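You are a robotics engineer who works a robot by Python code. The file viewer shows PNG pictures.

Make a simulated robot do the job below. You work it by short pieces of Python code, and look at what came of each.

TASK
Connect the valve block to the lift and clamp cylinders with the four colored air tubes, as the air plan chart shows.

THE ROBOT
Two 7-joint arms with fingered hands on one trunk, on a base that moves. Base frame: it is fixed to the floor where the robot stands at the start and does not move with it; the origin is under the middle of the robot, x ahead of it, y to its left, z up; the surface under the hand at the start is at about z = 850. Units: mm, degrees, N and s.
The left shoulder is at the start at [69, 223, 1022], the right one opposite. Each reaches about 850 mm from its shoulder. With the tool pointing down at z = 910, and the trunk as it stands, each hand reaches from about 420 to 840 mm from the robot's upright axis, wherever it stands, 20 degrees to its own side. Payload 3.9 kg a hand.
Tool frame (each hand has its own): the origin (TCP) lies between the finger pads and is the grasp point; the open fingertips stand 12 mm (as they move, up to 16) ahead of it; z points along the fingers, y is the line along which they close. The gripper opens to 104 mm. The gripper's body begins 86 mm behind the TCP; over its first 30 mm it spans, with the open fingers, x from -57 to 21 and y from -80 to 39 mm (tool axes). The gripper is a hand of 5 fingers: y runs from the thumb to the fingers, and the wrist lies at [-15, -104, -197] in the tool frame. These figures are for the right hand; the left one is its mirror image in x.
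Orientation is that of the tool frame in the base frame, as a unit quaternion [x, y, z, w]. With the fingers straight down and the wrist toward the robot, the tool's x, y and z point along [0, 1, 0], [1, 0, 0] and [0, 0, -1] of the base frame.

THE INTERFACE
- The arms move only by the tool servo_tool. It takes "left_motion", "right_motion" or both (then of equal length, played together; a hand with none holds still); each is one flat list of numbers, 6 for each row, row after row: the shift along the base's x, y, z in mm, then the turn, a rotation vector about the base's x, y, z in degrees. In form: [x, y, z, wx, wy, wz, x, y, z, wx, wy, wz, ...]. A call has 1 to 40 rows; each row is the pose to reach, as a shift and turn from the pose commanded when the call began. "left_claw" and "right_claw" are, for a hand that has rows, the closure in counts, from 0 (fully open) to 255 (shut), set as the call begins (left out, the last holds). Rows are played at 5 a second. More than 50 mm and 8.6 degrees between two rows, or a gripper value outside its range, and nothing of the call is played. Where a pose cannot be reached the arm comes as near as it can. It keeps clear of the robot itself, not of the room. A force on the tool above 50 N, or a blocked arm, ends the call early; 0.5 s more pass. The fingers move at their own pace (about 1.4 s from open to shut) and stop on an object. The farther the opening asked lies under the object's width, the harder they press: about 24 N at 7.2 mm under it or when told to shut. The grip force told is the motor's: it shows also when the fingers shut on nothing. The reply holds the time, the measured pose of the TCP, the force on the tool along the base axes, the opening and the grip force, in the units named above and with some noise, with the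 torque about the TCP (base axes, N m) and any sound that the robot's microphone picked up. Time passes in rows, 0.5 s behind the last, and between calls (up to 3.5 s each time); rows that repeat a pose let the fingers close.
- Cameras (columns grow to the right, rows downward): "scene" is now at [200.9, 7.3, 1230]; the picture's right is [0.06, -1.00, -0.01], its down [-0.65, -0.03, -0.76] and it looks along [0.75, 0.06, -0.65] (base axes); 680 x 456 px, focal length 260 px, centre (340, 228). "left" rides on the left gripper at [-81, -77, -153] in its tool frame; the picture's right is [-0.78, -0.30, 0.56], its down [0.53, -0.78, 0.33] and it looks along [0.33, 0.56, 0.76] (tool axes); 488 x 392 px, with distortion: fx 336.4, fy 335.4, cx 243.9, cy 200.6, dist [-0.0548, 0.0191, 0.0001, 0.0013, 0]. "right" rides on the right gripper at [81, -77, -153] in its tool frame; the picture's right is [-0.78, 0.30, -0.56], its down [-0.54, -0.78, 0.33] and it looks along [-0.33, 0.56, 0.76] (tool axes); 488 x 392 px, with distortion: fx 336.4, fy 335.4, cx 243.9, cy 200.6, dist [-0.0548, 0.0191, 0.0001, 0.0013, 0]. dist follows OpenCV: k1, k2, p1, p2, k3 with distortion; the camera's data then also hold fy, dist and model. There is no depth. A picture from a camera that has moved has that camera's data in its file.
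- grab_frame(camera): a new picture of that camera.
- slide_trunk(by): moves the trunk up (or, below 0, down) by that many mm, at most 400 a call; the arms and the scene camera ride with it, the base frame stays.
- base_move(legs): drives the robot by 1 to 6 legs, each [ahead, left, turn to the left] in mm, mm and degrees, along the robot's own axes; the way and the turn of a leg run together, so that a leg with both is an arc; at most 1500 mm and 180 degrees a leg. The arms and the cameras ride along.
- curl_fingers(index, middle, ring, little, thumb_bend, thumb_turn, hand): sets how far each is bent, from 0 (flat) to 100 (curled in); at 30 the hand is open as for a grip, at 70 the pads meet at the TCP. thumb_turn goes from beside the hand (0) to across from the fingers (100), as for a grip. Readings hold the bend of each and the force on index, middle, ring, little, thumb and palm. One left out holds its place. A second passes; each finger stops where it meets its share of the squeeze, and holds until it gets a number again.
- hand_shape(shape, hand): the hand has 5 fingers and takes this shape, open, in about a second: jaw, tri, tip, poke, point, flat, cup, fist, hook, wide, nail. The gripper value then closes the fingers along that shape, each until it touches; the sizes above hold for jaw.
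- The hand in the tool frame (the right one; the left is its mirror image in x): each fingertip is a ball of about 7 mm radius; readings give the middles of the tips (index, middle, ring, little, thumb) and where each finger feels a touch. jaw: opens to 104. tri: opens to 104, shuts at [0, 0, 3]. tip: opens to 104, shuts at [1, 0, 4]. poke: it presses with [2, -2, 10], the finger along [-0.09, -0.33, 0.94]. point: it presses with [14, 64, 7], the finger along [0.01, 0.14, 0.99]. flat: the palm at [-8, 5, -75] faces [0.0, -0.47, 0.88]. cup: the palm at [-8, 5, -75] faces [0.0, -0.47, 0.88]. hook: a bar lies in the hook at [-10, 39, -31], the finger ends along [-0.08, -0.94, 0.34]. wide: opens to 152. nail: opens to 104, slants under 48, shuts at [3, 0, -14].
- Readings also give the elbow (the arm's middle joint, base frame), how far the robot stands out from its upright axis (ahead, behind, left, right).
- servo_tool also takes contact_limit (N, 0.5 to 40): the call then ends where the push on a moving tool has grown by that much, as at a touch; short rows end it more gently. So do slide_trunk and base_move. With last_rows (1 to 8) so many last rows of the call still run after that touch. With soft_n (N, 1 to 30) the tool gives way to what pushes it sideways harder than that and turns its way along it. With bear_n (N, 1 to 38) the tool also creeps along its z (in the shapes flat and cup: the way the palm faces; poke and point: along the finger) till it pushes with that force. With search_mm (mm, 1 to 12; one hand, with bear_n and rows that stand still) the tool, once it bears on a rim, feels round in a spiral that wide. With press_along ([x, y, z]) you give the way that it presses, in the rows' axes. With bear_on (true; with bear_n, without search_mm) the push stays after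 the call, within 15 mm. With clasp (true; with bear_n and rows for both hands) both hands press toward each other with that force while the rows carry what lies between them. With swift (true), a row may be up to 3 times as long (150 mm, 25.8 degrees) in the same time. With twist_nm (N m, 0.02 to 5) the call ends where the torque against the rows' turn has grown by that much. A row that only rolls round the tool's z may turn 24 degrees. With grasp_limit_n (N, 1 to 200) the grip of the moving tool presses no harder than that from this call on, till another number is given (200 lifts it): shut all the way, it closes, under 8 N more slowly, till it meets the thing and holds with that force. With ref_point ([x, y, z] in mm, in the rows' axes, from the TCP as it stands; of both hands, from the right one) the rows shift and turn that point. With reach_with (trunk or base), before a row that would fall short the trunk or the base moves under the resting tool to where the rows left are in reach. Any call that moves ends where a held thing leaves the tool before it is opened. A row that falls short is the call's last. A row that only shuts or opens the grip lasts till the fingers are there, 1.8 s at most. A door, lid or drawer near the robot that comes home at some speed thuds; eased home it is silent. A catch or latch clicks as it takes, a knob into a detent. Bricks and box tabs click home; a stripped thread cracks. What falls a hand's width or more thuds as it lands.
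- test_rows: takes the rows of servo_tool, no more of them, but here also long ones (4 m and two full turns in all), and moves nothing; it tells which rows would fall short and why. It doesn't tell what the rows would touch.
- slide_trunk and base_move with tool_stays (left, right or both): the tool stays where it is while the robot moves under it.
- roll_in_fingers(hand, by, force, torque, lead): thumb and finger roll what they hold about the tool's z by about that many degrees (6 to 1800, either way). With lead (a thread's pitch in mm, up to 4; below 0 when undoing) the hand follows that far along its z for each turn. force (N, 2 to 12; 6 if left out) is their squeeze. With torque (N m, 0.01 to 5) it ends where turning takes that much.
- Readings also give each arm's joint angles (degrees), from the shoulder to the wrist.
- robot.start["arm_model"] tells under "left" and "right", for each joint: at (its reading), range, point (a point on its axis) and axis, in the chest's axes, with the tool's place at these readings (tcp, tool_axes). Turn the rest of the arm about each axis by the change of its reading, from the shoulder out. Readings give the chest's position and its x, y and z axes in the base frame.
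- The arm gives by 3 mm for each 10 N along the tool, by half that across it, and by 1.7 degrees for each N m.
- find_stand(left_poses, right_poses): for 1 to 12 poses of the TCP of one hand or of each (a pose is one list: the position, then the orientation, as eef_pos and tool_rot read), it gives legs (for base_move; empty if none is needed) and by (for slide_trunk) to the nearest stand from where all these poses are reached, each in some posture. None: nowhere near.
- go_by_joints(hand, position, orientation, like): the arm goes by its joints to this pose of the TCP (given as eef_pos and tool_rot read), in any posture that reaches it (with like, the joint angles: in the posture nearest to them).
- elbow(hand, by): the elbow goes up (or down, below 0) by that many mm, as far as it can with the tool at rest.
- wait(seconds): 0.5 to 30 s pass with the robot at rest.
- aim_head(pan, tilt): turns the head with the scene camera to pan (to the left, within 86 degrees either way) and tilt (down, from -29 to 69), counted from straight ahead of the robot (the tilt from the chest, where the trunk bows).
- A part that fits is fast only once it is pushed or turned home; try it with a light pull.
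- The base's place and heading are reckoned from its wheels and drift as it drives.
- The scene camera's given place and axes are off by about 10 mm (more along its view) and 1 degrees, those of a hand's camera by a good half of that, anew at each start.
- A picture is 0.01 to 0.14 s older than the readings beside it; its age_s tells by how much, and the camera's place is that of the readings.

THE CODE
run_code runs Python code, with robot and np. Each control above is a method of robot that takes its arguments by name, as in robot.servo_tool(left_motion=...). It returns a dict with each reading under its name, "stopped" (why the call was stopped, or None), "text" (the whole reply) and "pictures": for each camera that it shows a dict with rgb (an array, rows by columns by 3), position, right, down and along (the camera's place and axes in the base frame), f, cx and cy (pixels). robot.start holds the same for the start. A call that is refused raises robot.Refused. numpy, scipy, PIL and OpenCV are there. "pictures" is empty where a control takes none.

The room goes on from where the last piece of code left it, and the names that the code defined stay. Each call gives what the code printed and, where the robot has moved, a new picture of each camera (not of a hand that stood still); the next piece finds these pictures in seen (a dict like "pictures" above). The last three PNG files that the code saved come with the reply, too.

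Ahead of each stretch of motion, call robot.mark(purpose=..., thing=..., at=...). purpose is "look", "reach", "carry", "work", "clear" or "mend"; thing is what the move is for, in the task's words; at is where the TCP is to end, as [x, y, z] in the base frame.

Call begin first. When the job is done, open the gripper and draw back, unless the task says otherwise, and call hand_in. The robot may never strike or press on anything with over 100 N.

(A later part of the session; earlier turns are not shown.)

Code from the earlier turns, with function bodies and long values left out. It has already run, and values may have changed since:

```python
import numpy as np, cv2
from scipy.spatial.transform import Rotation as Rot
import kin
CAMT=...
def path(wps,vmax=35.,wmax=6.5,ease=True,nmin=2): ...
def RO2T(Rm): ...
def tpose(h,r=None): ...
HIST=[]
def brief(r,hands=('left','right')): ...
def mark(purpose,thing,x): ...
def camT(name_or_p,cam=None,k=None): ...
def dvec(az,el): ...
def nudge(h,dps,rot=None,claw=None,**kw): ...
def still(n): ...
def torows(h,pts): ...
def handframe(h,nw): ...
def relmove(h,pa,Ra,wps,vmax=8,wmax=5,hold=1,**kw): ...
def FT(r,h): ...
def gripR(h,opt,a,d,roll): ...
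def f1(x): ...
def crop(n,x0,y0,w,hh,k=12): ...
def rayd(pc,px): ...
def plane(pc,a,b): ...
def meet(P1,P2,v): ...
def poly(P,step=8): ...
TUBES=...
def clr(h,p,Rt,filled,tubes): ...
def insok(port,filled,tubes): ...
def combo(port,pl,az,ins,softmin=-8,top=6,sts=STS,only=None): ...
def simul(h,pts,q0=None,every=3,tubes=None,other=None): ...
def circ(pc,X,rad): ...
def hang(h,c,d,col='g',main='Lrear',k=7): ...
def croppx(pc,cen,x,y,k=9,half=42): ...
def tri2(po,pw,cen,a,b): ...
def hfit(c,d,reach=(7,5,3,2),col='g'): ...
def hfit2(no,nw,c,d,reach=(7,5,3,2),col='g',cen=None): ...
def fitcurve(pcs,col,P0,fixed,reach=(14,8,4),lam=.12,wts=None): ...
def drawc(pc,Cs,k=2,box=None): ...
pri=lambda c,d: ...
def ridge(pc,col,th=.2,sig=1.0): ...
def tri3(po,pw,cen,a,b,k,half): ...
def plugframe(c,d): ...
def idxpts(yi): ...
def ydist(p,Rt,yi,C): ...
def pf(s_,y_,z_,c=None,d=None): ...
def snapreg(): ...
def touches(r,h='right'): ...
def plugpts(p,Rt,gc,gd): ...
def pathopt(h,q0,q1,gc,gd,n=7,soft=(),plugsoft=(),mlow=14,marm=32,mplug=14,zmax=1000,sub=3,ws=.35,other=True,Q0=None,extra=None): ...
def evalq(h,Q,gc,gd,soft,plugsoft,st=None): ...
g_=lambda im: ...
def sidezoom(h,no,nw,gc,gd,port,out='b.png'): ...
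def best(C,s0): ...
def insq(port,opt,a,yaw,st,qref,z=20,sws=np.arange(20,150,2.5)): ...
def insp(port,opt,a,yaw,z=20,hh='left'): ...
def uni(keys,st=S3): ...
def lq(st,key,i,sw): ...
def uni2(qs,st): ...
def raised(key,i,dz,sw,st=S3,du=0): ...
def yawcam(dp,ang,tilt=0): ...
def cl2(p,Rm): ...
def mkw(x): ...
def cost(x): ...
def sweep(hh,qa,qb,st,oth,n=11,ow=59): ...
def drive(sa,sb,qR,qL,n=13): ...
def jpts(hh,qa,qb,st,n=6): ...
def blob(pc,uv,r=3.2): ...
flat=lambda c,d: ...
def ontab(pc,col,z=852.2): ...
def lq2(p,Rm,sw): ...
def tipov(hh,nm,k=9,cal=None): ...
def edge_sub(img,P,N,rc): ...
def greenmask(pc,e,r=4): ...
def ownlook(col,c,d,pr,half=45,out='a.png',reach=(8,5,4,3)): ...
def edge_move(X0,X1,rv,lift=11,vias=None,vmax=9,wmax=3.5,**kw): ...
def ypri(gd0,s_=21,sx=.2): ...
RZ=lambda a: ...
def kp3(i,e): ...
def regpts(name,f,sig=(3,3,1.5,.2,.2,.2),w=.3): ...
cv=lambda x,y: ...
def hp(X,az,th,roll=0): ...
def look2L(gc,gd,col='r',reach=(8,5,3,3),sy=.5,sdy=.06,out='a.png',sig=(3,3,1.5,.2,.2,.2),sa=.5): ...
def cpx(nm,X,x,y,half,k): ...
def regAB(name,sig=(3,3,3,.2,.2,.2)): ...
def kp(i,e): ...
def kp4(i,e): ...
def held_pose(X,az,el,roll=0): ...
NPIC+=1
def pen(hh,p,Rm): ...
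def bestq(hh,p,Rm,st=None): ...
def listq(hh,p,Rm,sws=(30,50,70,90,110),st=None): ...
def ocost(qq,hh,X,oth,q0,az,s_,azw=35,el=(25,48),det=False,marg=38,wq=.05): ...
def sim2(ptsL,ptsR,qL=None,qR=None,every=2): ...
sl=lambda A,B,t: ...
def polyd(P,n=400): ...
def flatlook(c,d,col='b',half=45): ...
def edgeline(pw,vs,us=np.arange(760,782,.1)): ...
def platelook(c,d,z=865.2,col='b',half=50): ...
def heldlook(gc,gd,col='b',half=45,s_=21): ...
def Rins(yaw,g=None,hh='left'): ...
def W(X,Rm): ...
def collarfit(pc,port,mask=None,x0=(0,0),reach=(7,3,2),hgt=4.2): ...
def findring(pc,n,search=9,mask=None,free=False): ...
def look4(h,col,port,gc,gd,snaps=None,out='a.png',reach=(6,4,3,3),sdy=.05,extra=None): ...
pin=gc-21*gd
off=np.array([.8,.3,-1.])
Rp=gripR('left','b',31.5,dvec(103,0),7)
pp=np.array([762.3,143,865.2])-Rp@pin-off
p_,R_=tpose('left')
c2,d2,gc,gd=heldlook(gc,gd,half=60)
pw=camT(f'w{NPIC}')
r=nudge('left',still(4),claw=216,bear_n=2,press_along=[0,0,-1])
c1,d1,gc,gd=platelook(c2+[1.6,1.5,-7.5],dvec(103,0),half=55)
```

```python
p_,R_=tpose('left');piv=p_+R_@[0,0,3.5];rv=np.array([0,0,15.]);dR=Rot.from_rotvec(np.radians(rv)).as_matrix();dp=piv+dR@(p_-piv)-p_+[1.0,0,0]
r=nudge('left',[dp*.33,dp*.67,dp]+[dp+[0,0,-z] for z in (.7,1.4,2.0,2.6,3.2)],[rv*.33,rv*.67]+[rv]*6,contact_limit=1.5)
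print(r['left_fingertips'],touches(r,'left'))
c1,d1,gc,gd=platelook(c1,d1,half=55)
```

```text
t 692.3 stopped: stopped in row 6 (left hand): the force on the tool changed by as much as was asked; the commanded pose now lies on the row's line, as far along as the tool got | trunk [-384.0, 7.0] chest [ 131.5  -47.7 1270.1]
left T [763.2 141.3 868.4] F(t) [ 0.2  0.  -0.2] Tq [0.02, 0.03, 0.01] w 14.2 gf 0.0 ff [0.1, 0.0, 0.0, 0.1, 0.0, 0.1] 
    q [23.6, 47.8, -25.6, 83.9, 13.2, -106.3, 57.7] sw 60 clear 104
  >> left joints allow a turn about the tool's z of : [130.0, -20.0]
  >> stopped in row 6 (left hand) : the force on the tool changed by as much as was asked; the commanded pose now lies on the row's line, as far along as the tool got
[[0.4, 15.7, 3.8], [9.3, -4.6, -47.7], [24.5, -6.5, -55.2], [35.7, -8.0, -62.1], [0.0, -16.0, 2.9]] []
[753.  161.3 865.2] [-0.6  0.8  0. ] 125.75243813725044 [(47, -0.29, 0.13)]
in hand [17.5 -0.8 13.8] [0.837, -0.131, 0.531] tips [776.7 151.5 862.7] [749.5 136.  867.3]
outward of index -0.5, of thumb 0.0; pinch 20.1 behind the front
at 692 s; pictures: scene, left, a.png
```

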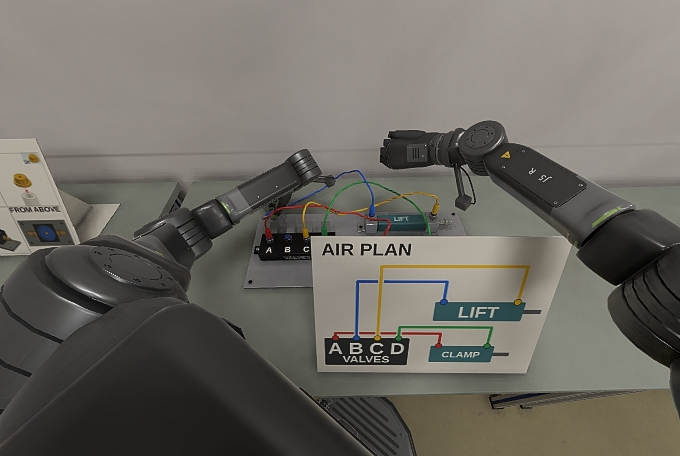

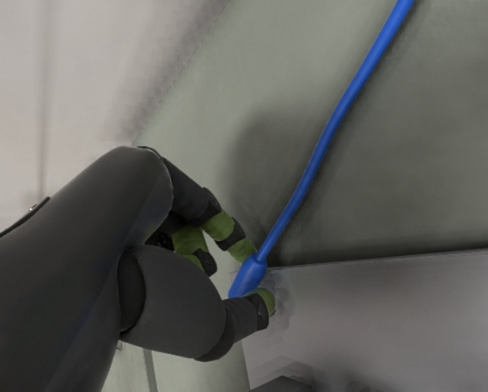

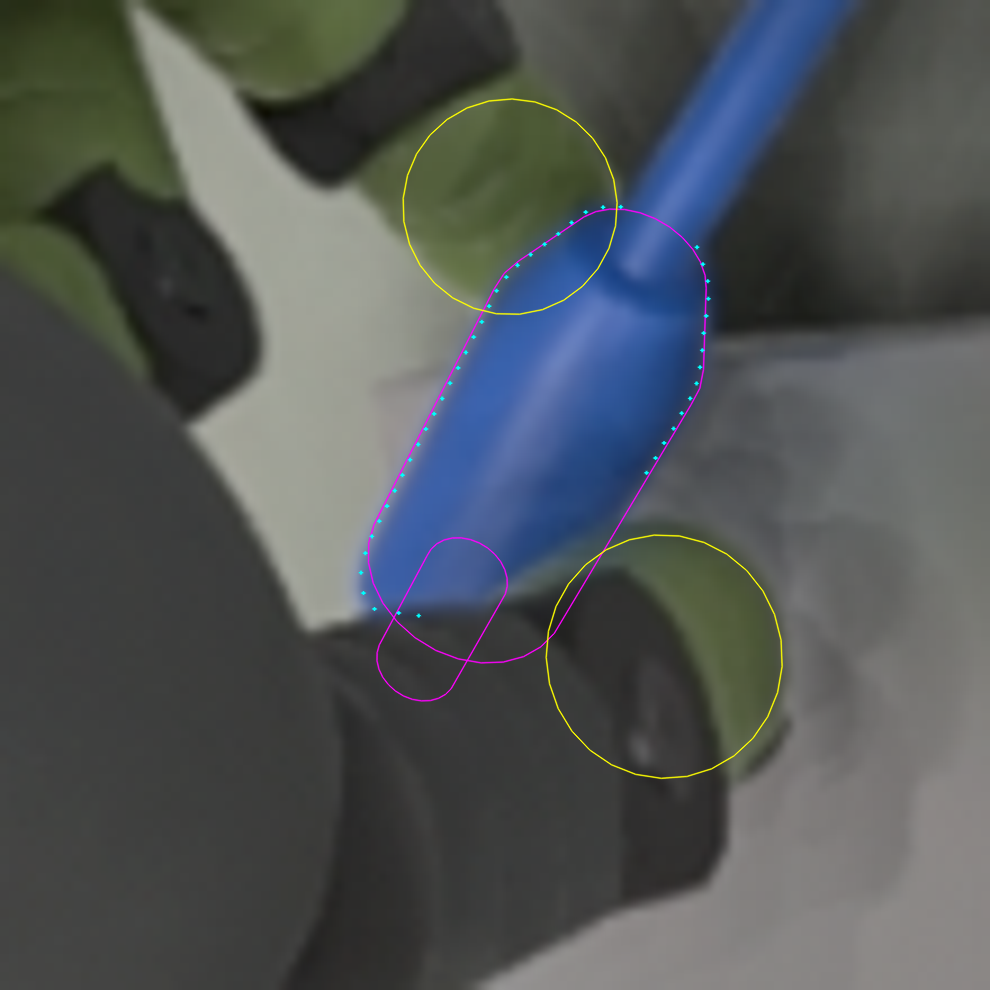

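```python
r=nudge('left',still(6),claw=255,grasp_limit_n=7)
print(r['left_fingertips'],touches(r,'left'))
c2,d2,gc,gd=heldlook(np.array([17.5,-1,14]),np.array([.845,-.05,.53]),half=50)
```

```text
t 694.0 stopped: None | trunk [-384.0, 7.0] chest [ 131.4  -47.7 1270.2]
left T [763.6 141.7 868.4] F(t) [0.4 0.1 1. ] Tq [0.02, 0.02, -0.01] w 7.2 gf 3.0 ff [3.4, 0.0, 0.1, 0.0, 3.7, 0.0] 
    q [23.6, 47.8, -25.7, 83.8, 13.1, -106.2, 57.7] sw 60 clear 104
  >> left_mean force : [0.13, -0.03, 0.31]
  >> left_touch : [[-1.4, 6.0, 3.8], None, None, None, [1.4, -8.1, 4.8]]
  >> right_mean force : [-0.06, -0.04, 0.02]
  >> left joints allow a turn about the tool's z of : [130.0, -20.0]
[[-1.3, 11.0, 3.9], [7.7, -4.3, -53.4], [24.8, -7.0, -61.4], [36.2, -6.5, -67.4], [-0.3, -14.0, 2.9]] [[[-1.4, 6.0, 3.8], None, None, None, [1.4, -8.1, 4.8]]]
[752.7 159.5 867.9] [-0.545, 0.836, 0.062] [(37, -0.36, 0.09)] [17.4 -2.8 10.9] [0.875, -0.093, 0.476] a 28.6
outward of index -2.7, of thumb -1.4; pinch 19.6 behind the front
at 694 s; pictures: scene, left, a.png
```

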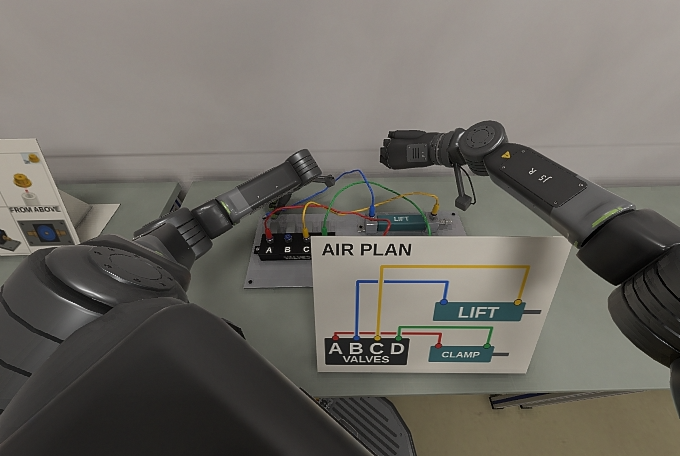

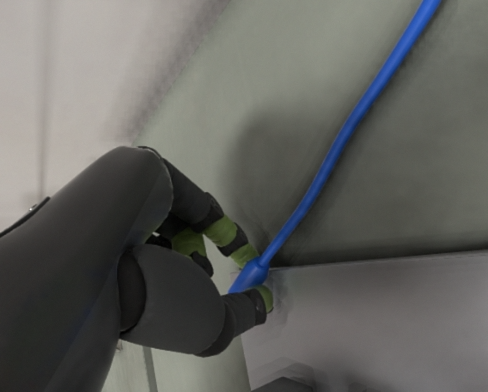

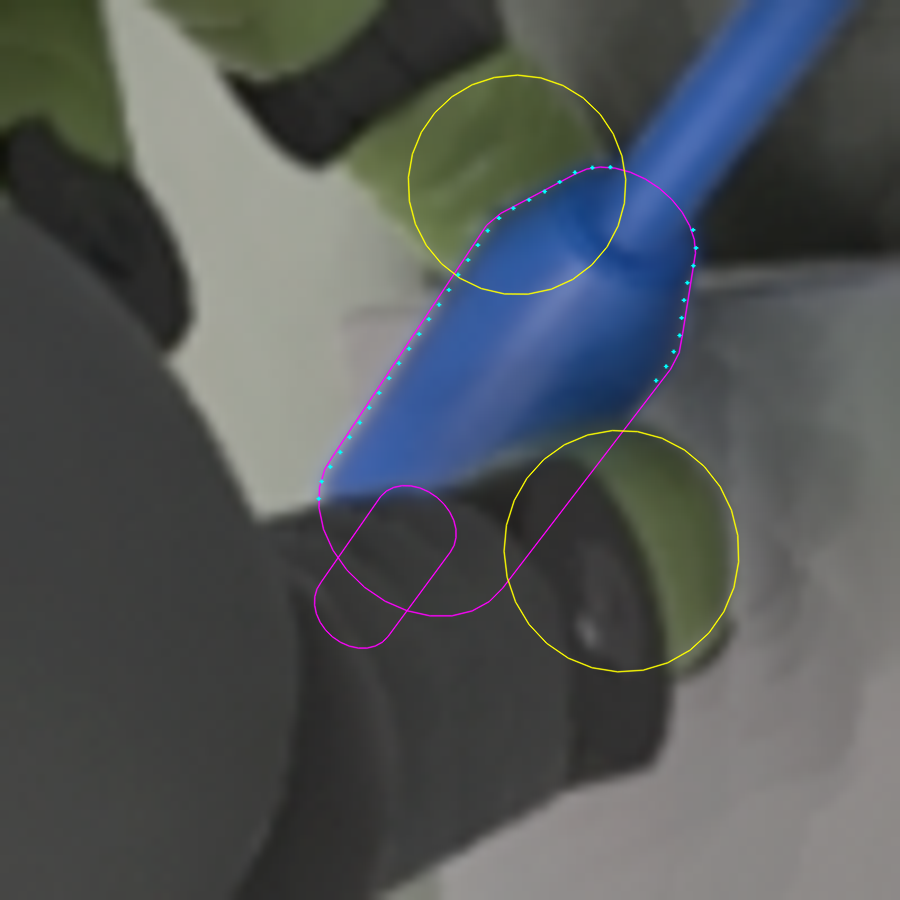

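```python
r=nudge('left',still(4),claw=255,grasp_limit_n=11.5)
print(r['left_fingertips'],touches(r,'left'));print(r['text'][-900:])
c2,d2,gc,gd=heldlook(np.array([17.5,-1,14]),np.array([.845,-.05,.53]),half=50)
```

```text
t 694.9 stopped: None | trunk [-384.0, 7.0] chest [ 131.4  -47.7 1270.2]
left T [763.5 141.7 868.5] F(t) [-1.1  0.6  0.8] Tq [-0.01, 0.02, -0.01] w 7.1 gf 5.4 ff [4.4, 0.1, 0.0, 0.0, 5.1, 0.0] 
    q [23.7, 47.8, -25.7, 83.8, 13.2, -106.2, 57.6] sw 60 clear 105
  >> left_mean force : [-0.2, 0.36, 0.63]
  >> left_touch : [[-0.6, 6.0, 3.9], None, None, None, [0.3, -9.0, 4.9]]
  >> right_mean force : [-0.12, 0.14, -0.05]
  >> left joints allow a turn about the tool's z of : [130.0, -20.0]
[[-1.3, 11.0, 3.9], [7.4, -3.1, -57.6], [24.5, -4.4, -64.4], [37.3, -5.5, -69.2], [-0.3, -14.0, 2.9]] [[[-0.6, 6.0, 3.9], None, None, None, [0.3, -9.0, 4.9]]]
1071.4]
right_tool_rot: [-0.25, 0.821, 0.107, 0.502]
right_ft_force: [0.0, 0.4, 0.9]
right_mean force: [-0.12, 0.14, -0.05]
right_ft_torque: [0.0, -0.03, -0.01]
right_gripper_width: 27.2
right_gripper_force: 0.0
right_shape: tip
right_bend: [58.0, 93.0, 95.0, 96.0, 59.0, 100.0]
right_finger forces: [0.0, 0.1, 0.0, 0.1, 0.0, 0.0]
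right_fingertips: [[0.5, 22.2, 4.5], [-9.0, -3.7, -47.1], [-25.3, -7.5, -55.0], [-36.2, -8.1, -62.0], [-0.2, -22.4, 2.1]]
right_joint angles: [81.3, -7.0, -91.3, 47.7, -45.1, 32.2, 45.7]
right_elbow: [447.9, -227.6, 1223.7]
left joints allow a turn about the tool's z of: [130.0, -20.0]
trunk travel left (down, up): [-384.0, 7.0]
robot x, y, heading: [162.7, 1.2, -12.0]
stands out: [603.0, 306.0, 566.0, 281.0]
chest position: [137.1, 9.0, 1270.2]
chest axes: [[0.9782, -0.2078, -0.0021], [0.2078, 0.9782, -0.0024], [0.0026, 0.0019, 1.0]]
head pan, tilt: [35.0, 52.0]
[752.6 159.5 868. ] [-0.543, 0.837, 0.066] [(37, -0.35, 0.14)] [17.5 -2.8 10.9] [0.876, -0.091, 0.473] a 28.4
outward of index -2.7, of thumb -1.3; pinch 19.7 behind the front
at 695 s; pictures: scene, a.png
```

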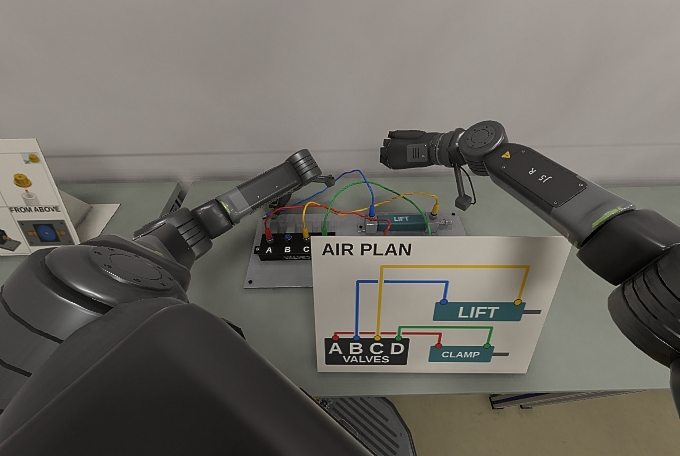

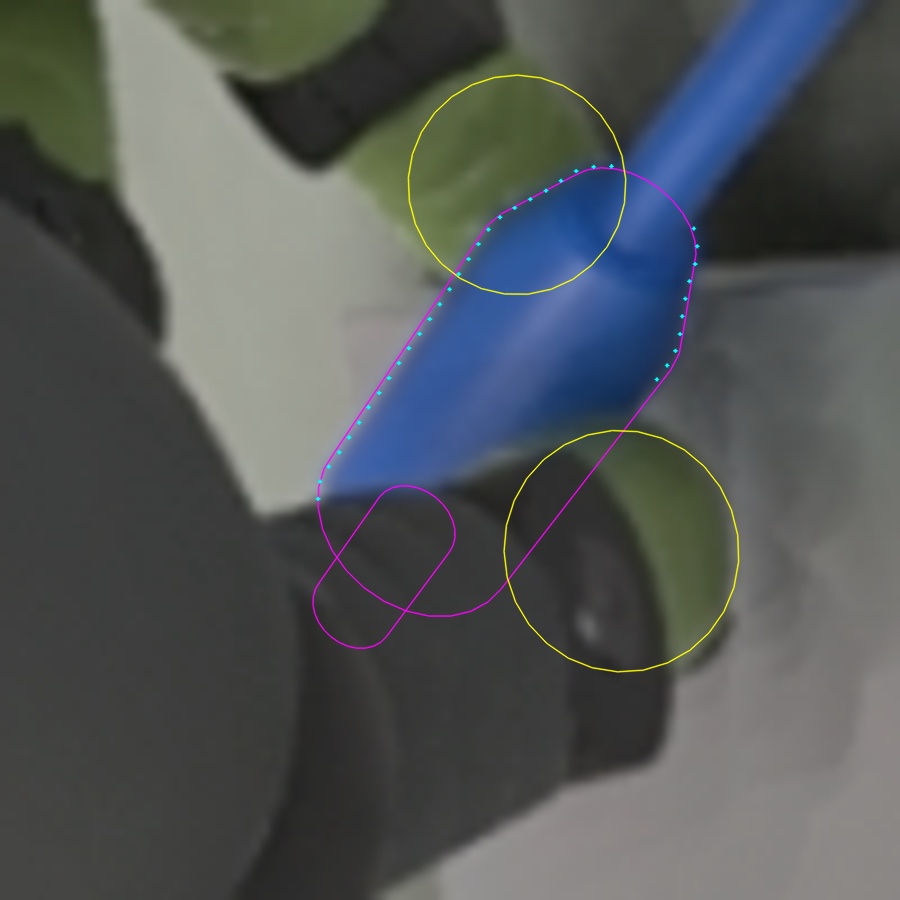

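```python
for x in HIST:
    if 555<x['time_s']<612 or x['time_s']>632:
        t_=x.get('left_touch');print(x['time_s'],'w',x['left_gripper_width'],'gf',x['left_gripper_force'],x['left_finger forces'][0],x['left_finger forces'][4],'bend',x['left_bend'],None if not t_ else (t_[0],t_[4]))
```

```text
558.4 w 103.5 gf 0.0 0.0 0.0 bend [30.0, 30.0, 30.0, 30.0, 30.0, 97.0] None
560.3 w 103.5 gf 0.1 0.0 0.0 bend [30.0, 30.0, 30.0, 30.0, 30.0, 97.0] None
561.2 w 98.6 gf 0.1 0.1 0.1 bend [31.0, 92.0, 94.0, 93.0, 30.0, 97.0] None
564.0 w 29.1 gf 0.1 0.0 0.1 bend [59.0, 93.0, 95.0, 96.0, 59.0, 100.0] None
565.8 w 18.6 gf 0.1 0.0 0.0 bend [62.0, 93.0, 95.0, 96.0, 62.0, 100.0] None
568.0 w 19.4 gf 0.0 0.8 0.1 bend [62.0, 93.0, 95.0, 96.0, 62.0, 100.0] ([-2.1, 18.1, 11.9], None)
570.1 w 4.1 gf 4.6 6.5 6.1 bend [66.0, 98.0, 100.0, 100.0, 67.0, 100.0] ([-0.7, 4.6, 5.3], [-1.7, -8.0, 5.1])
571.8 w 3.9 gf 3.2 4.0 3.8 bend [66.0, 98.0, 99.0, 100.0, 67.0, 100.0] ([-0.6, 4.7, 6.2], [0.1, -8.0, 5.9])
573.5 w 2.6 gf 1.6 3.8 5.6 bend [66.0, 96.0, 98.0, 99.0, 68.0, 100.0] ([-0.9, 4.0, 6.3], [0.1, -9.1, 4.6])
574.4 w 2.2 gf 2.4 5.0 4.1 bend [65.0, 96.0, 98.0, 99.0, 68.0, 100.0] ([-1.1, 4.4, 5.6], [-0.2, -8.3, 4.1])
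576.5 w 18.5 gf 0.1 0.4 0.1 bend [63.0, 93.0, 95.0, 96.0, 63.0, 100.0] ([-3.9, 16.6, 11.9], None)
577.9 w 8.1 gf 2.7 3.3 4.0 bend [66.0, 97.0, 99.0, 100.0, 67.0, 100.0] ([-1.5, 6.4, 1.9], [0.4, -8.3, 4.1])
580.3 w 8.9 gf 3.7 4.1 4.1 bend [66.0, 98.0, 100.0, 100.0, 67.0, 100.0] ([-1.2, 6.2, 1.9], [0.9, -6.8, 2.0])
582.7 w 8.8 gf 4.2 4.0 4.0 bend [66.0, 98.0, 100.0, 100.0, 67.0, 100.0] ([-1.1, 6.2, 2.4], [1.0, -6.6, 2.0])
586.7 w 7.9 gf 5.0 5.4 5.4 bend [67.0, 100.0, 100.0, 100.0, 67.0, 100.0] ([-0.1, 6.3, 2.1], [1.6, -6.8, 2.3])
589.9 w 8.5 gf 5.7 5.1 5.4 bend [66.0, 100.0, 100.0, 100.0, 66.0, 100.0] ([-1.0, 6.4, 3.2], [0.0, -5.8, 3.0])
592.0 w 9.0 gf 5.8 0.2 0.4 bend [70.0, 94.0, 96.0, 97.0, 68.0, 100.0] ([-4.4, 7.1, -7.9], [1.0, -5.2, -7.9])
595.7 w 30.0 gf 0.2 0.0 0.0 bend [58.0, 93.0, 95.0, 96.0, 59.0, 100.0] None
597.2 w 22.4 gf 0.0 0.1 0.0 bend [62.0, 93.0, 95.0, 96.0, 62.0, 100.0] None
599.4 w 1.0 gf 5.2 0.0 0.0 bend [70.0, 95.0, 97.0, 98.0, 71.0, 100.0] None
601.2 w 26.7 gf 0.0 0.0 0.0 bend [58.0, 93.0, 95.0, 96.0, 60.0, 100.0] None
603.1 w 22.6 gf 0.0 0.0 0.0 bend [60.0, 93.0, 95.0, 96.0, 62.0, 100.0] None
604.7 w 10.0 gf 6.6 6.1 5.9 bend [66.0, 97.0, 100.0, 100.0, 66.0, 100.0] ([-1.9, 6.5, 4.2], [-0.3, -6.9, 4.4])
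608.6 w 8.0 gf 11.3 10.0 10.3 bend [66.0, 100.0, 100.0, 100.0, 67.0, 100.0] ([-1.8, 7.3, 5.8], [-2.2, -5.4, 4.0])
609.6 w 8.2 gf 11.1 9.6 10.0 bend [66.0, 100.0, 100.0, 100.0, 67.0, 100.0] ([-1.3, 7.7, 4.7], [-1.1, -6.0, 4.7])
611.7 w 7.9 gf 11.2 9.6 9.7 bend [66.0, 100.0, 100.0, 100.0, 67.0, 100.0] ([-0.4, 7.0, 5.4], [-1.2, -7.6, 4.3])
632.9 w 18.3 gf 0.1 3.9 0.0 bend [62.0, 93.0, 95.0, 96.0, 62.0, 100.0] ([4.9, 16.5, 10.7], None)
633.9 w 19.0 gf 0.1 4.7 0.0 bend [63.0, 93.0, 95.0, 96.0, 62.0, 100.0] ([4.1, 16.6, 10.2], None)
636.3 w 9.5 gf 7.5 7.5 6.4 bend [68.0, 100.0, 100.0, 100.0, 66.0, 100.0] ([-0.7, 6.1, 6.1], [0.4, -7.9, 4.2])
637.4 w 9.9 gf 2.7 2.5 2.6 bend [66.0, 98.0, 100.0, 100.0, 66.0, 100.0] ([-0.3, 6.3, 5.3], [0.6, -6.7, 4.7])
639.1 w 9.9 gf 3.0 2.5 2.6 bend [66.0, 97.0, 100.0, 100.0, 66.0, 100.0] ([-0.2, 6.0, 4.8], [0.9, -6.7, 4.1])
641.3 w 11.4 gf 3.5 3.0 2.9 bend [66.0, 97.0, 99.0, 100.0, 65.0, 100.0] ([0.6, 5.4, 4.6], [0.0, -7.4, 4.7])
643.2 w 17.0 gf 0.2 0.1 0.0 bend [62.0, 94.0, 95.0, 97.0, 63.0, 100.0] None
645.1 w 17.0 gf 0.0 1.6 0.1 bend [63.0, 93.0, 95.0, 96.0, 63.0, 100.0] ([5.1, 16.6, 11.1], None)
645.9 w 17.4 gf 0.2 0.1 0.1 bend [63.0, 93.0, 95.0, 96.0, 63.0, 100.0] None
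647.7 w 9.2 gf 7.0 6.6 6.5 bend [66.0, 100.0, 100.0, 100.0, 65.0, 100.0] ([-0.7, 6.5, 4.1], [0.1, -8.3, 3.6])
654.9 w 8.5 gf 11.4 10.9 10.8 bend [67.0, 100.0, 100.0, 100.0, 66.0, 100.0] ([-2.3, 6.1, 3.8], [-1.0, -8.1, 2.8])
659.2 w 8.5 gf 11.8 10.9 10.7 bend [67.0, 100.0, 100.0, 100.0, 66.0, 100.0] ([-2.5, 6.1, 4.4], [-1.4, -8.4, 3.2])
660.3 w 8.5 gf 11.6 10.9 10.7 bend [67.0, 100.0, 100.0, 100.0, 66.0, 100.0] ([-2.0, 6.1, 4.0], [-1.2, -7.9, 3.3])
662.1 w 8.5 gf 12.3 11.3 11.0 bend [67.0, 100.0, 100.0, 100.0, 66.0, 100.0] ([-1.6, 6.0, 3.8], [-0.2, -6.8, 3.3])
664.3 w 6.9 gf 23.7 24.1 22.2 bend [66.0, 100.0, 100.0, 100.0, 66.0, 100.0] ([0.4, 6.6, 4.3], [1.8, -5.5, 2.0])
666.2 w 6.6 gf 24.0 23.9 23.6 bend [66.0, 100.0, 100.0, 100.0, 66.0, 100.0] ([0.4, 7.1, 4.8], [4.9, -6.1, 2.1])
667.4 w 4.3 gf 14.8 17.2 14.3 bend [64.0, 100.0, 100.0, 100.0, 67.0, 100.0] ([-2.1, 7.6, 4.6], [2.9, -4.9, 1.9])
667.9 w 4.3 gf 15.0 17.3 14.6 bend [64.0, 100.0, 100.0, 100.0, 67.0, 100.0] ([-1.7, 7.6, 4.6], [2.3, -4.5, 2.8])
668.6 w 4.2 gf 15.2 17.0 14.9 bend [64.0, 100.0, 100.0, 100.0, 67.0, 100.0] ([-2.9, 7.9, 5.5], [1.2, -6.5, 2.8])
669.2 w 4.2 gf 14.9 16.6 15.0 bend [64.0, 100.0, 100.0, 100.0, 67.0, 100.0] ([-2.2, 8.4, 4.7], [-0.7, -5.9, 2.5])
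670.3 w 30.3 gf 0.1 0.0 0.0 bend [57.0, 94.0, 95.0, 97.0, 58.0, 100.0] None
676.3 w 30.6 gf 0.0 0.0 0.0 bend [57.0, 93.0, 95.0, 96.0, 58.0, 100.0] None
677.9 w 19.3 gf 0.1 0.0 0.1 bend [61.0, 93.0, 95.0, 96.0, 62.0, 100.0] None
679.3 w 19.7 gf 0.1 0.0 0.7 bend [61.0, 93.0, 95.0, 96.0, 62.0, 100.0] (None, [-3.3, -21.5, 12.4])
680.2 w 20.8 gf 0.0 2.9 0.4 bend [61.0, 93.0, 95.0, 96.0, 61.0, 100.0] ([-2.7, 19.9, 12.9], [-4.3, -22.7, 11.8])
682.3 w 9.4 gf 6.8 8.8 6.4 bend [67.0, 100.0, 100.0, 100.0, 66.0, 100.0] ([-1.9, 7.6, 6.2], [-0.5, -8.0, 4.5])
685.1 w 7.8 gf 3.2 3.1 2.7 bend [65.0, 98.0, 99.0, 100.0, 66.0, 100.0] ([-2.7, 6.7, 5.3], [-2.0, -7.4, 4.8])
686.6 w 7.8 gf 3.0 3.2 2.9 bend [65.0, 98.0, 99.0, 100.0, 66.0, 100.0] ([-2.0, 6.1, 5.6], [-2.7, -7.1, 4.9])
688.6 w 7.8 gf 3.2 3.3 3.8 bend [66.0, 98.0, 99.0, 100.0, 66.0, 100.0] ([-2.2, 5.5, 4.7], [-1.0, -8.4, 5.1])
690.5 w 14.3 gf 0.1 0.1 0.1 bend [62.0, 94.0, 96.0, 97.0, 64.0, 100.0] None
692.3 w 14.2 gf 0.0 0.1 0.0 bend [63.0, 93.0, 95.0, 96.0, 64.0, 100.0] None
694.0 w 7.2 gf 3.0 3.4 3.7 bend [65.0, 97.0, 99.0, 100.0, 67.0, 100.0] ([-1.4, 6.0, 3.8], [1.4, -8.1, 4.8])
694.9 w 7.1 gf 5.4 4.4 5.1 bend [65.0, 99.0, 100.0, 100.0, 67.0, 100.0] ([-0.6, 6.0, 3.9], [0.3, -9.0, 4.9])
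at 695 s; pictures: none, as the robot has not moved
```

```python
r=nudge('left',still(3),claw=255,grasp_limit_n=20)
print(r['left_fingertips'],touches(r,'left'))
```

```text
t 695.7 stopped: None | trunk [-384.0, 7.0] chest [ 131.4  -47.7 1270.2]
left T [763.5 141.6 868.5] F(t) [-0.6  0.7  1.1] Tq [-0.01, -0.02, -0.03] w 7.5 gf 9.3 ff [8.5, 0.1, 0.0, 0.0, 9.4, 0.0] 
    q [23.7, 47.8, -25.7, 83.8, 13.2, -106.2, 57.6] sw 60 clear 105
  >> left_mean force : [-0.43, -0.1, 0.78]
  >> left_touch : [[-0.5, 6.5, 3.3], None, None, None, [-0.4, -7.7, 3.3]]
  >> right_mean force : [-0.03, 0.04, 0.25]
  >> left joints allow a turn about the tool's z of : [130.0, -20.0]
[[-1.3, 11.0, 3.9], [7.8, -2.9, -58.5], [24.6, -4.4, -64.6], [36.9, -5.5, -70.0], [0.4, -12.8, 3.3]] [[[-0.5, 6.5, 3.3], None, None, None, [-0.4, -7.7, 3.3]]]
at 696 s; pictures: scene
```

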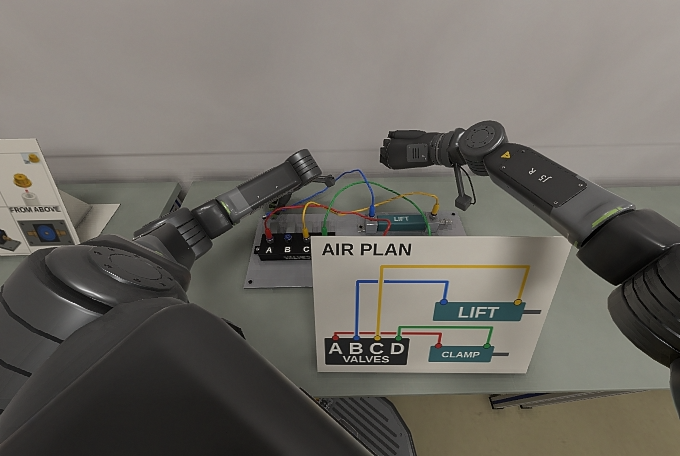

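```python
r=nudge('left',still(3),claw=255,grasp_limit_n=42)
print(r['left_fingertips'],touches(r,'left'))
c2,d2,gc,gd=heldlook(np.array([17.5,-1,14]),np.array([.845,-.05,.53]),half=50)
```

```text
t 696.3 stopped: None | trunk [-384.0, 7.0] chest [ 131.4  -47.7 1270.2]
left T [763.7 141.6 868.6] F(t) [0.8 0.8 0.9] Tq [-0.02, 0.04, -0.06] w 6.9 gf 10.6 ff [10.5, 0.1, 0.0, 0.0, 11.2, 0.0] 
    q [23.7, 47.8, -25.6, 83.8, 13.1, -106.2, 57.6] sw 60 clear 105
  >> left_mean force : [-0.3, 0.07, 0.57]
  >> left_touch : [[-2.3, 6.5, 3.3], None, None, None, [-0.8, -7.6, 3.5]]
  >> right_mean force : [-0.26, 0.25, -0.04]
  >> left joints allow a turn about the tool's z of : [130.0, -20.0]
[[-2.0, 9.5, 3.5], [7.8, -2.9, -58.5], [24.6, -4.4, -64.6], [37.2, -5.1, -70.3], [0.4, -12.8, 3.3]] [[[-2.3, 6.5, 3.3], None, None, None, [-0.8, -7.6, 3.5]]]
[753.4 158.9 868.1] [-0.524, 0.849, 0.068] [(36, -0.29, 0.09)] [16.8 -2.5 10.4] [0.881, -0.069, 0.469] a 28.0
outward of index -2.7, of thumb -1.4; pinch 18.9 behind the front
at 696 s; pictures: scene, a.png
```

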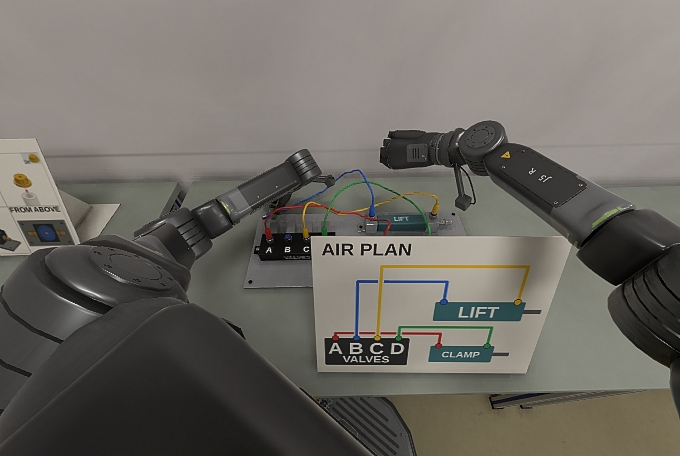

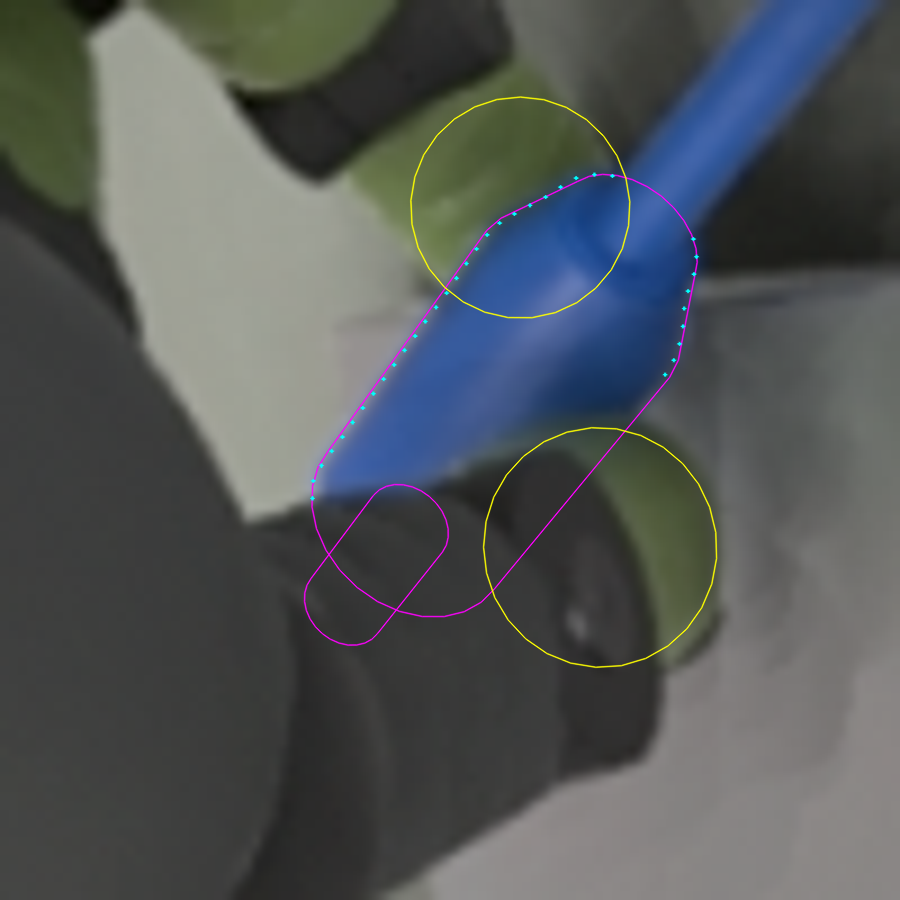

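```python
mark('mend','blue air tube, free plug: close anew for a full squeeze',tpose('left')[0])
p_,R_=tpose('left');piv=p_+R_@[0,0,3.5];rv=np.array([0,0,6.]);dR=Rot.from_rotvec(np.radians(rv)).as_matrix();dp=piv+dR@(p_-piv)-p_+[0,0,1.2]
r=nudge('left',[[0,0,0],[0,0,0],dp*.5,dp,dp],[rv*0,rv*0,rv*.5,rv,rv],claw=210,grasp_limit_n=7)
print(r['left_fingertips'],touches(r,'left'))
c1,d1,gc,gd=platelook(c1,d1,half=55)
```

```text
t 698.6 stopped: None | trunk [-384.0, 7.0] chest [ 131.5  -47.6 1270.2]
left T [762.9 142.4 870.4] F(t) [0.  0.1 0.1] Tq [0.0, 0.02, -0.03] w 19.6 gf 0.1 ff [0.0, 0.1, 0.0, 0.0, 0.0, 0.1] 
    q [25.4, 46.3, -24.7, 81.0, 12.6, -109.1, 60.3] sw 58 clear 106
  >> left joints allow a turn about the tool's z of : [130.0, -20.0]
[[-0.8, 17.0, 5.1], [8.8, -4.3, -48.3], [25.3, -8.2, -56.4], [37.0, -8.0, -62.3], [-0.5, -17.0, 3.6]] []
[751.6 161.3 866.5] [-0.7  0.7  0.1] 131.20927724266514 [(53, -0.19, 0.12)]
in hand [18.3  1.  15.2] [0.886, -0.135, 0.444] tips [776.6 152.2 863.3] [749.1 133.  868.9]
outward of index 0.7, of thumb 2.2; pinch 21.5 behind the front
at 699 s; pictures: scene, left, a.png
```

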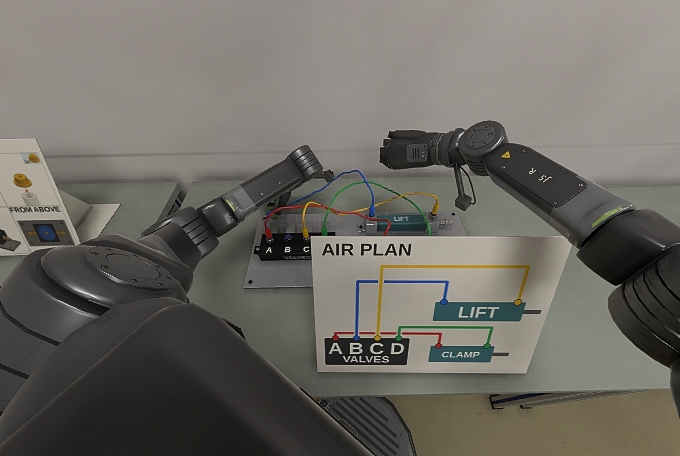

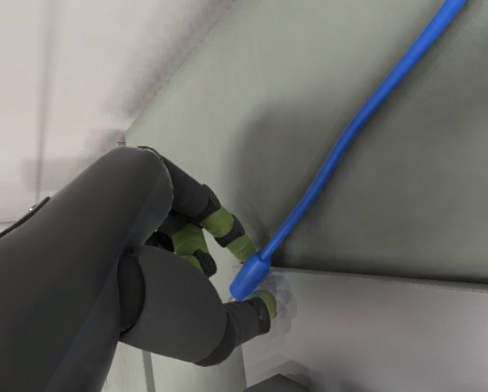

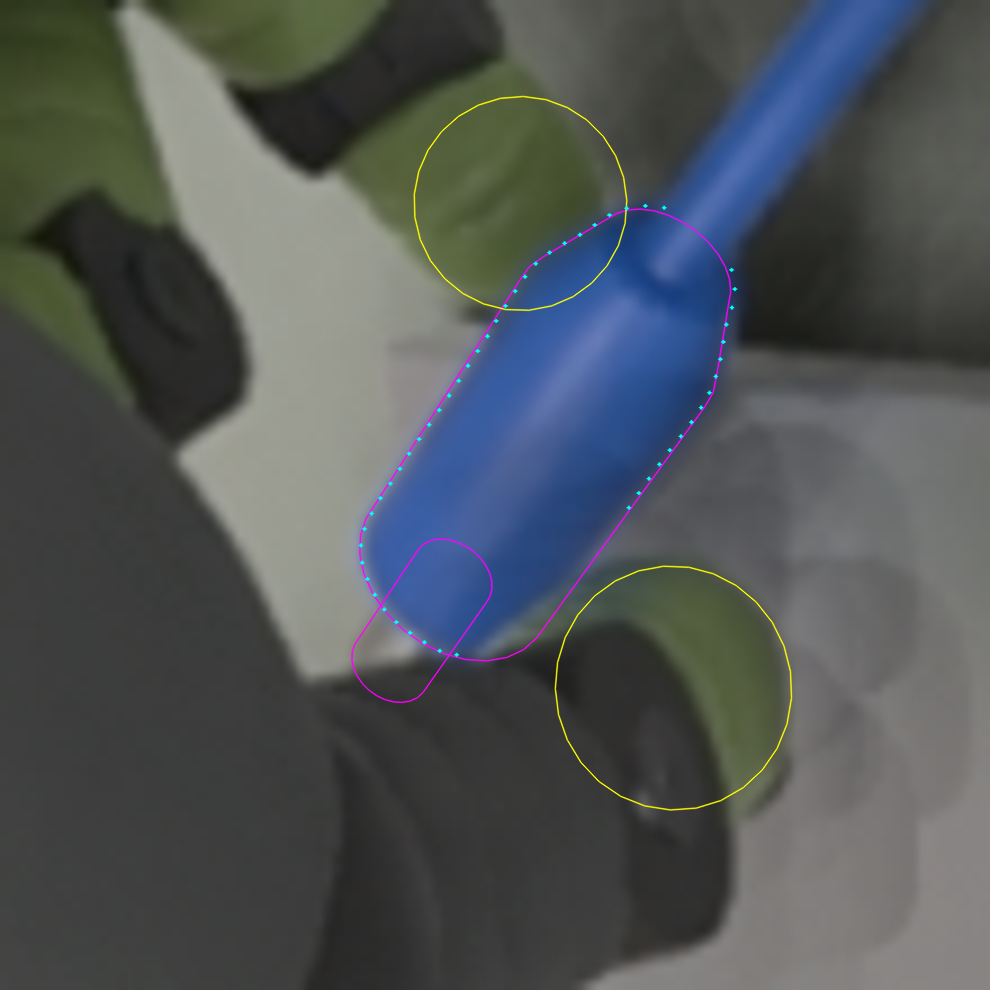

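```python
r=nudge('left',[[.6,.4,-.7]]*6,claw=255,grasp_limit_n=7)
print(r['left_fingertips'],touches(r,'left'))
c2,d2,gc,gd=heldlook(np.array([17.5,-1,14]),np.array([.87,-.05,.49]),half=50)
```

```text
t 700.3 stopped: None | trunk [-384.0, 7.0] chest [ 131.5  -47.7 1270.2]
left T [764.  142.4 868.9] F(t) [ 0.1 -0.4 -0.4] Tq [0.02, 0.0, -0.03] w 9.3 gf 7.0 ff [6.4, 0.0, 0.1, 0.0, 6.5, 0.0] 
    q [25.4, 46.2, -24.8, 80.8, 12.5, -109.0, 60.3] sw 58 clear 105
  >> left_mean force : [0.23, -0.23, 0.34]
  >> left_touch : [[-0.3, 5.8, 4.3], None, None, None, [0.1, -8.3, 2.7]]
  >> right_mean force : [0.11, -0.01, 0.14]
  >> left joints allow a turn about the tool's z of : [130.0, -20.0]
[[-0.9, 10.3, 4.0], [8.1, -3.1, -55.9], [25.2, -6.3, -64.4], [35.4, -6.4, -68.9], [0.8, -14.9, 3.2]] [[[-0.3, 5.8, 4.3], None, None, None, [0.1, -8.3, 2.7]]]
[751.4 156.3 868.4] [-0.597, 0.802, 0.029] [(39, -0.35, 0.08)] [15.8 -2.8 11.8] [0.865, -0.052, 0.5] a 30.0
outward of index -1.5, of thumb 0.0; pinch 17.8 behind the front
at 700 s; pictures: scene, left, a.png
```

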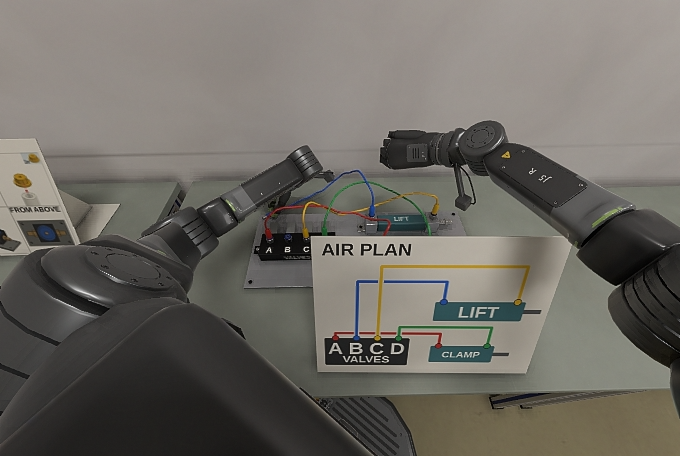

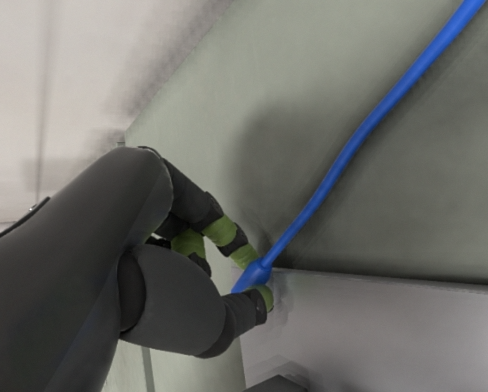

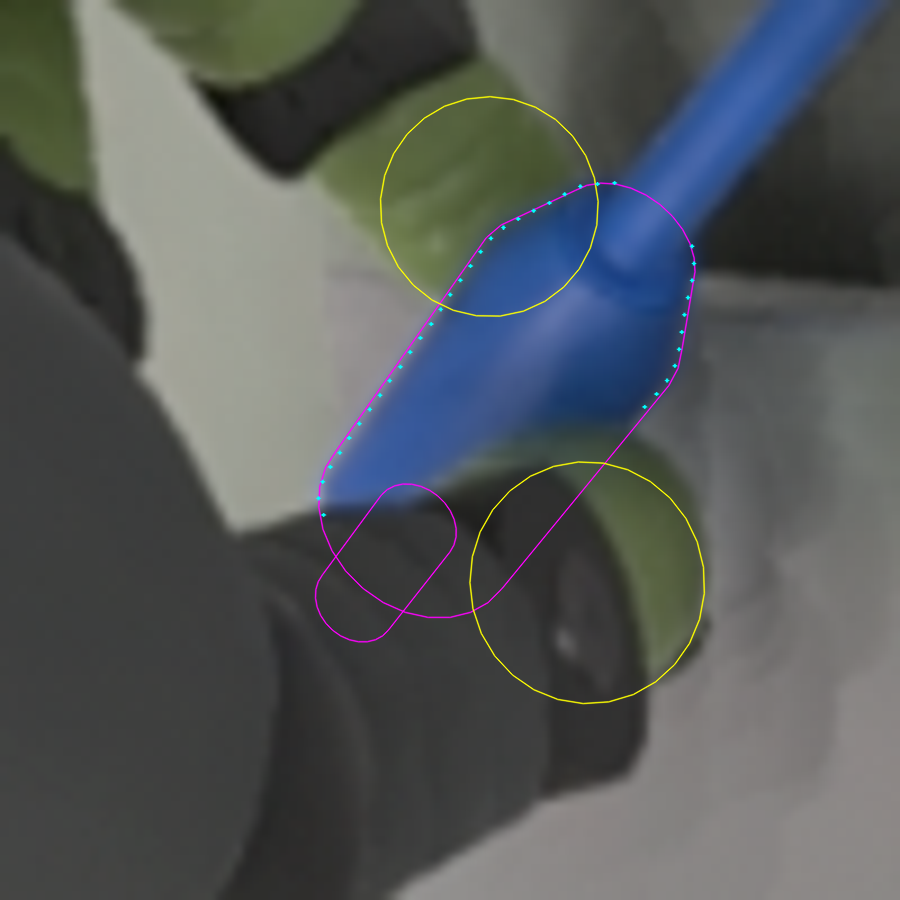

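```python
gc=np.array([17.,-1.5,14.2]);gd=np.array([.86,-.03,.51]);gd/=np.linalg.norm(gd);pin=gc-20*gd
TUBES['r']=polyd([[643,121,940],[644,117,972],[656,98,991],[669,64,992],[684,20,982],[695,-25,955],[690,-80,930],[678,-130,925],[655,-165,960],[620,-172,1000],[596,-163,985],[590,-160,950]],70)
TUBES['b']=polyd([[709.4,-148.3,950],[722,-140,988],[750,-115,1008],[787,-80,990],[813,-35,941],[838,13,884]],40)
RB=Rins(190,gd);p_,R_=tpose('left');print(np.degrees(Rot.from_matrix(RB@R_.T).as_rotvec()))
wps=[(p_,R_),W([763,141,885],R_),W([750,132,925],sl(R_,RB,.12)),W([722,108,958],sl(R_,RB,.5)),W([706,86,962],sl(R_,RB,.85)),W([702,80,960],RB)]
ptsL=path(wps,vmax=14,wmax=6);pr_,Rr_=tpose('right')
print(len(ptsL));sim2(ptsL,[(pr_,Rr_)],every=2)
for (pp,Rm) in ptsL[::3]:
    dd=Rm@gd;G=pp+Rm@gc+np.array([11,0,-15,-33,-60])[:,None]*dd
    print((pp+Rm@pin).round(),'dir',dd.round(2).tolist(),'cam',(pp+Rm@CAMT['left'][0]).round(),'plug-tube',[round(np.linalg.norm(G[:,None]-TUBES[k][None],axis=-1).min()) for k in 'ryg'],np.round(pen('left',pp,Rm)),round(kin.dlow(G[:2]).min()))
rows=torows('left',ptsL);t=robot.test_rows(left_motion=rows);print(t['text'][:900])
```

```text
[-97.3  33.8 -82.7]
26
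L xyz q sw big low soft | R xyz q big soft gap
[765, 142, 875] [26, 46, -25, 80, 13, -109, 60] [58, 118, 35, 8] | [772, -194, 1071] [81, -8, -91, 45, -45, 33, 44] [33, 74, 120]
[764, 138, 900] [26, 48, -22, 85, 16, -111, 57] [58, 119, 53, 29] | [772, -194, 1071] [81, -8, -91, 45, -45, 33, 44] [33, 74, 126]
[754, 133, 925] [23, 52, -16, 92, 25, -110, 52] [58, 128, 74, 59] | [772, -194, 1071] [81, -8, -91, 45, -45, 33, 44] [33, 74, 116]
[746, 127, 938] [18, 55, -9, 96, 35, -106, 46] [57, 135, 75, 53] | [772, -194, 1071] [81, -8, -91, 45, -45, 33, 44] [33, 74, 125]
[739, 121, 948] [13, 56, -1, 97, 45, -102, 38] [56, 140, 73, 51] | [772, -194, 1071] [81, -8, -91, 45, -45, 33, 44] [33, 74, 143]
[733, 116, 956] [10, 56, 6, 96, 54, -99, 29] [54, 139, 69, 52] | [772, -194, 1071] [81, -8, -91, 45, -45, 33, 44] [33, 74, 166]
[727, 110, 960] [9, 55, 11, 92, 62, -98, 19] [51, 138, 67, 52] | [772, -194, 1071] [81, -8, -91, 45, -45, 33, 44] [33, 74, 192]
[722, 105, 962] [10, 53, 13, 87, 70, -98, 9] [49, 136, 65, 52] | [772, -194, 1071] [81, -8, -91, 45, -45, 33, 44] [33, 74, 216]
[718, 99, 963] [13, 52, 14, 80, 77, -101, -2] [45, 120, 63, 49] | [772, -194, 1071] [81, -8, -91, 45, -45, 33, 44] [33, 74, 233]
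[714, 93, 964] [17, 50, 12, 71, 83, -105, -12] [42, 100, 62, 47] | [772, -194, 1071] [81, -8, -91, 45, -45, 33, 44] [33, 74, 223]
[710, 88, 964] [23, 48, 10, 60, 87, -110, -23] [39, 79, 61, 45] | [772, -194, 1071] [81, -8, -91, 45, -45, 33, 44] [33, 74, 214]
[708, 83, 964] [31, 46, 7, 47, 88, -116, -34] [36, 57, 61, 45] | [772, -194, 1071] [81, -8, -91, 45, -45, 33, 44] [33, 74, 206]
[706, 80, 962] [41, 44, 2, 32, 86, -122, -46] [33, 39, 61, 42] | [772, -194, 1071] [81, -8, -91, 45, -45, 33, 44] [33, 74, 202]
[706, 80, 962] [43, 44, 0, 27, 85, -123, -50] [32, 36, 61, 41] | [772, -194, 1071] [81, -8, -91, 45, -45, 33, 44] [33, 74, 201]
[763. 143. 872.] dir [-0.58, 0.81, 0.02] cam [794. -18. 972.] plug-tube [131, 172, 204] [118.  35.  44.  38.  58.] 13
[757. 136. 910.] dir [-0.5, 0.86, -0.06] cam [ 778.  -15. 1027.] plug-tube [112, 139, 183] [123.  63.  60.  64.  56.] 40
[744. 127. 935.] dir [-0.35, 0.91, -0.22] cam [ 749.    3. 1081.] plug-tube [97, 106, 159] [135.  75.  53.  80.  88.] 44
[733. 119. 949.] dir [-0.2, 0.89, -0.4] cam [ 730.   31. 1120.] plug-tube [79, 84, 140] [140.  71.  51.  87. 129.] 48
[724. 110. 957.] dir [-0.07, 0.81, -0.59] cam [ 722.   64. 1143.] plug-tube [60, 69, 128] [138.  67.  52.  88. 147.] 48
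[717. 102. 960.] dir [0.02, 0.66, -0.75] cam [ 725.   98. 1152.] plug-tube [48, 61, 122] [132.  64.  50.  80. 138.] 45
[711.  93. 961.] dir [0.06, 0.46, -0.89] cam [ 737.  129. 1148.] plug-tube [41, 57, 118] [102.  62.  47.  67. 121.] 41
[706.  85. 962.] dir [0.06, 0.24, -0.97] cam [ 756.  155. 1134.] plug-tube [37, 58, 119] [ 70.  61.  45.  54. 106.] 39
[702.  81. 960.] dir [0.01, 0.03, -1.0] cam [ 779.  173. 1111.] plug-tube [37, 61, 117] [42. 61. 42. 45. 95.] 36
every row is in reach
left fingertips at the last pose, as now bent (base frame): [[613.0, 347.0, 962.0], [653.0, 390.0, 983.0], [664.0, 400.0, 973.0], [672.0, 406.0, 966.0], [601.0, 368.0, 961.0]]
at 700 s; pictures: scene
```

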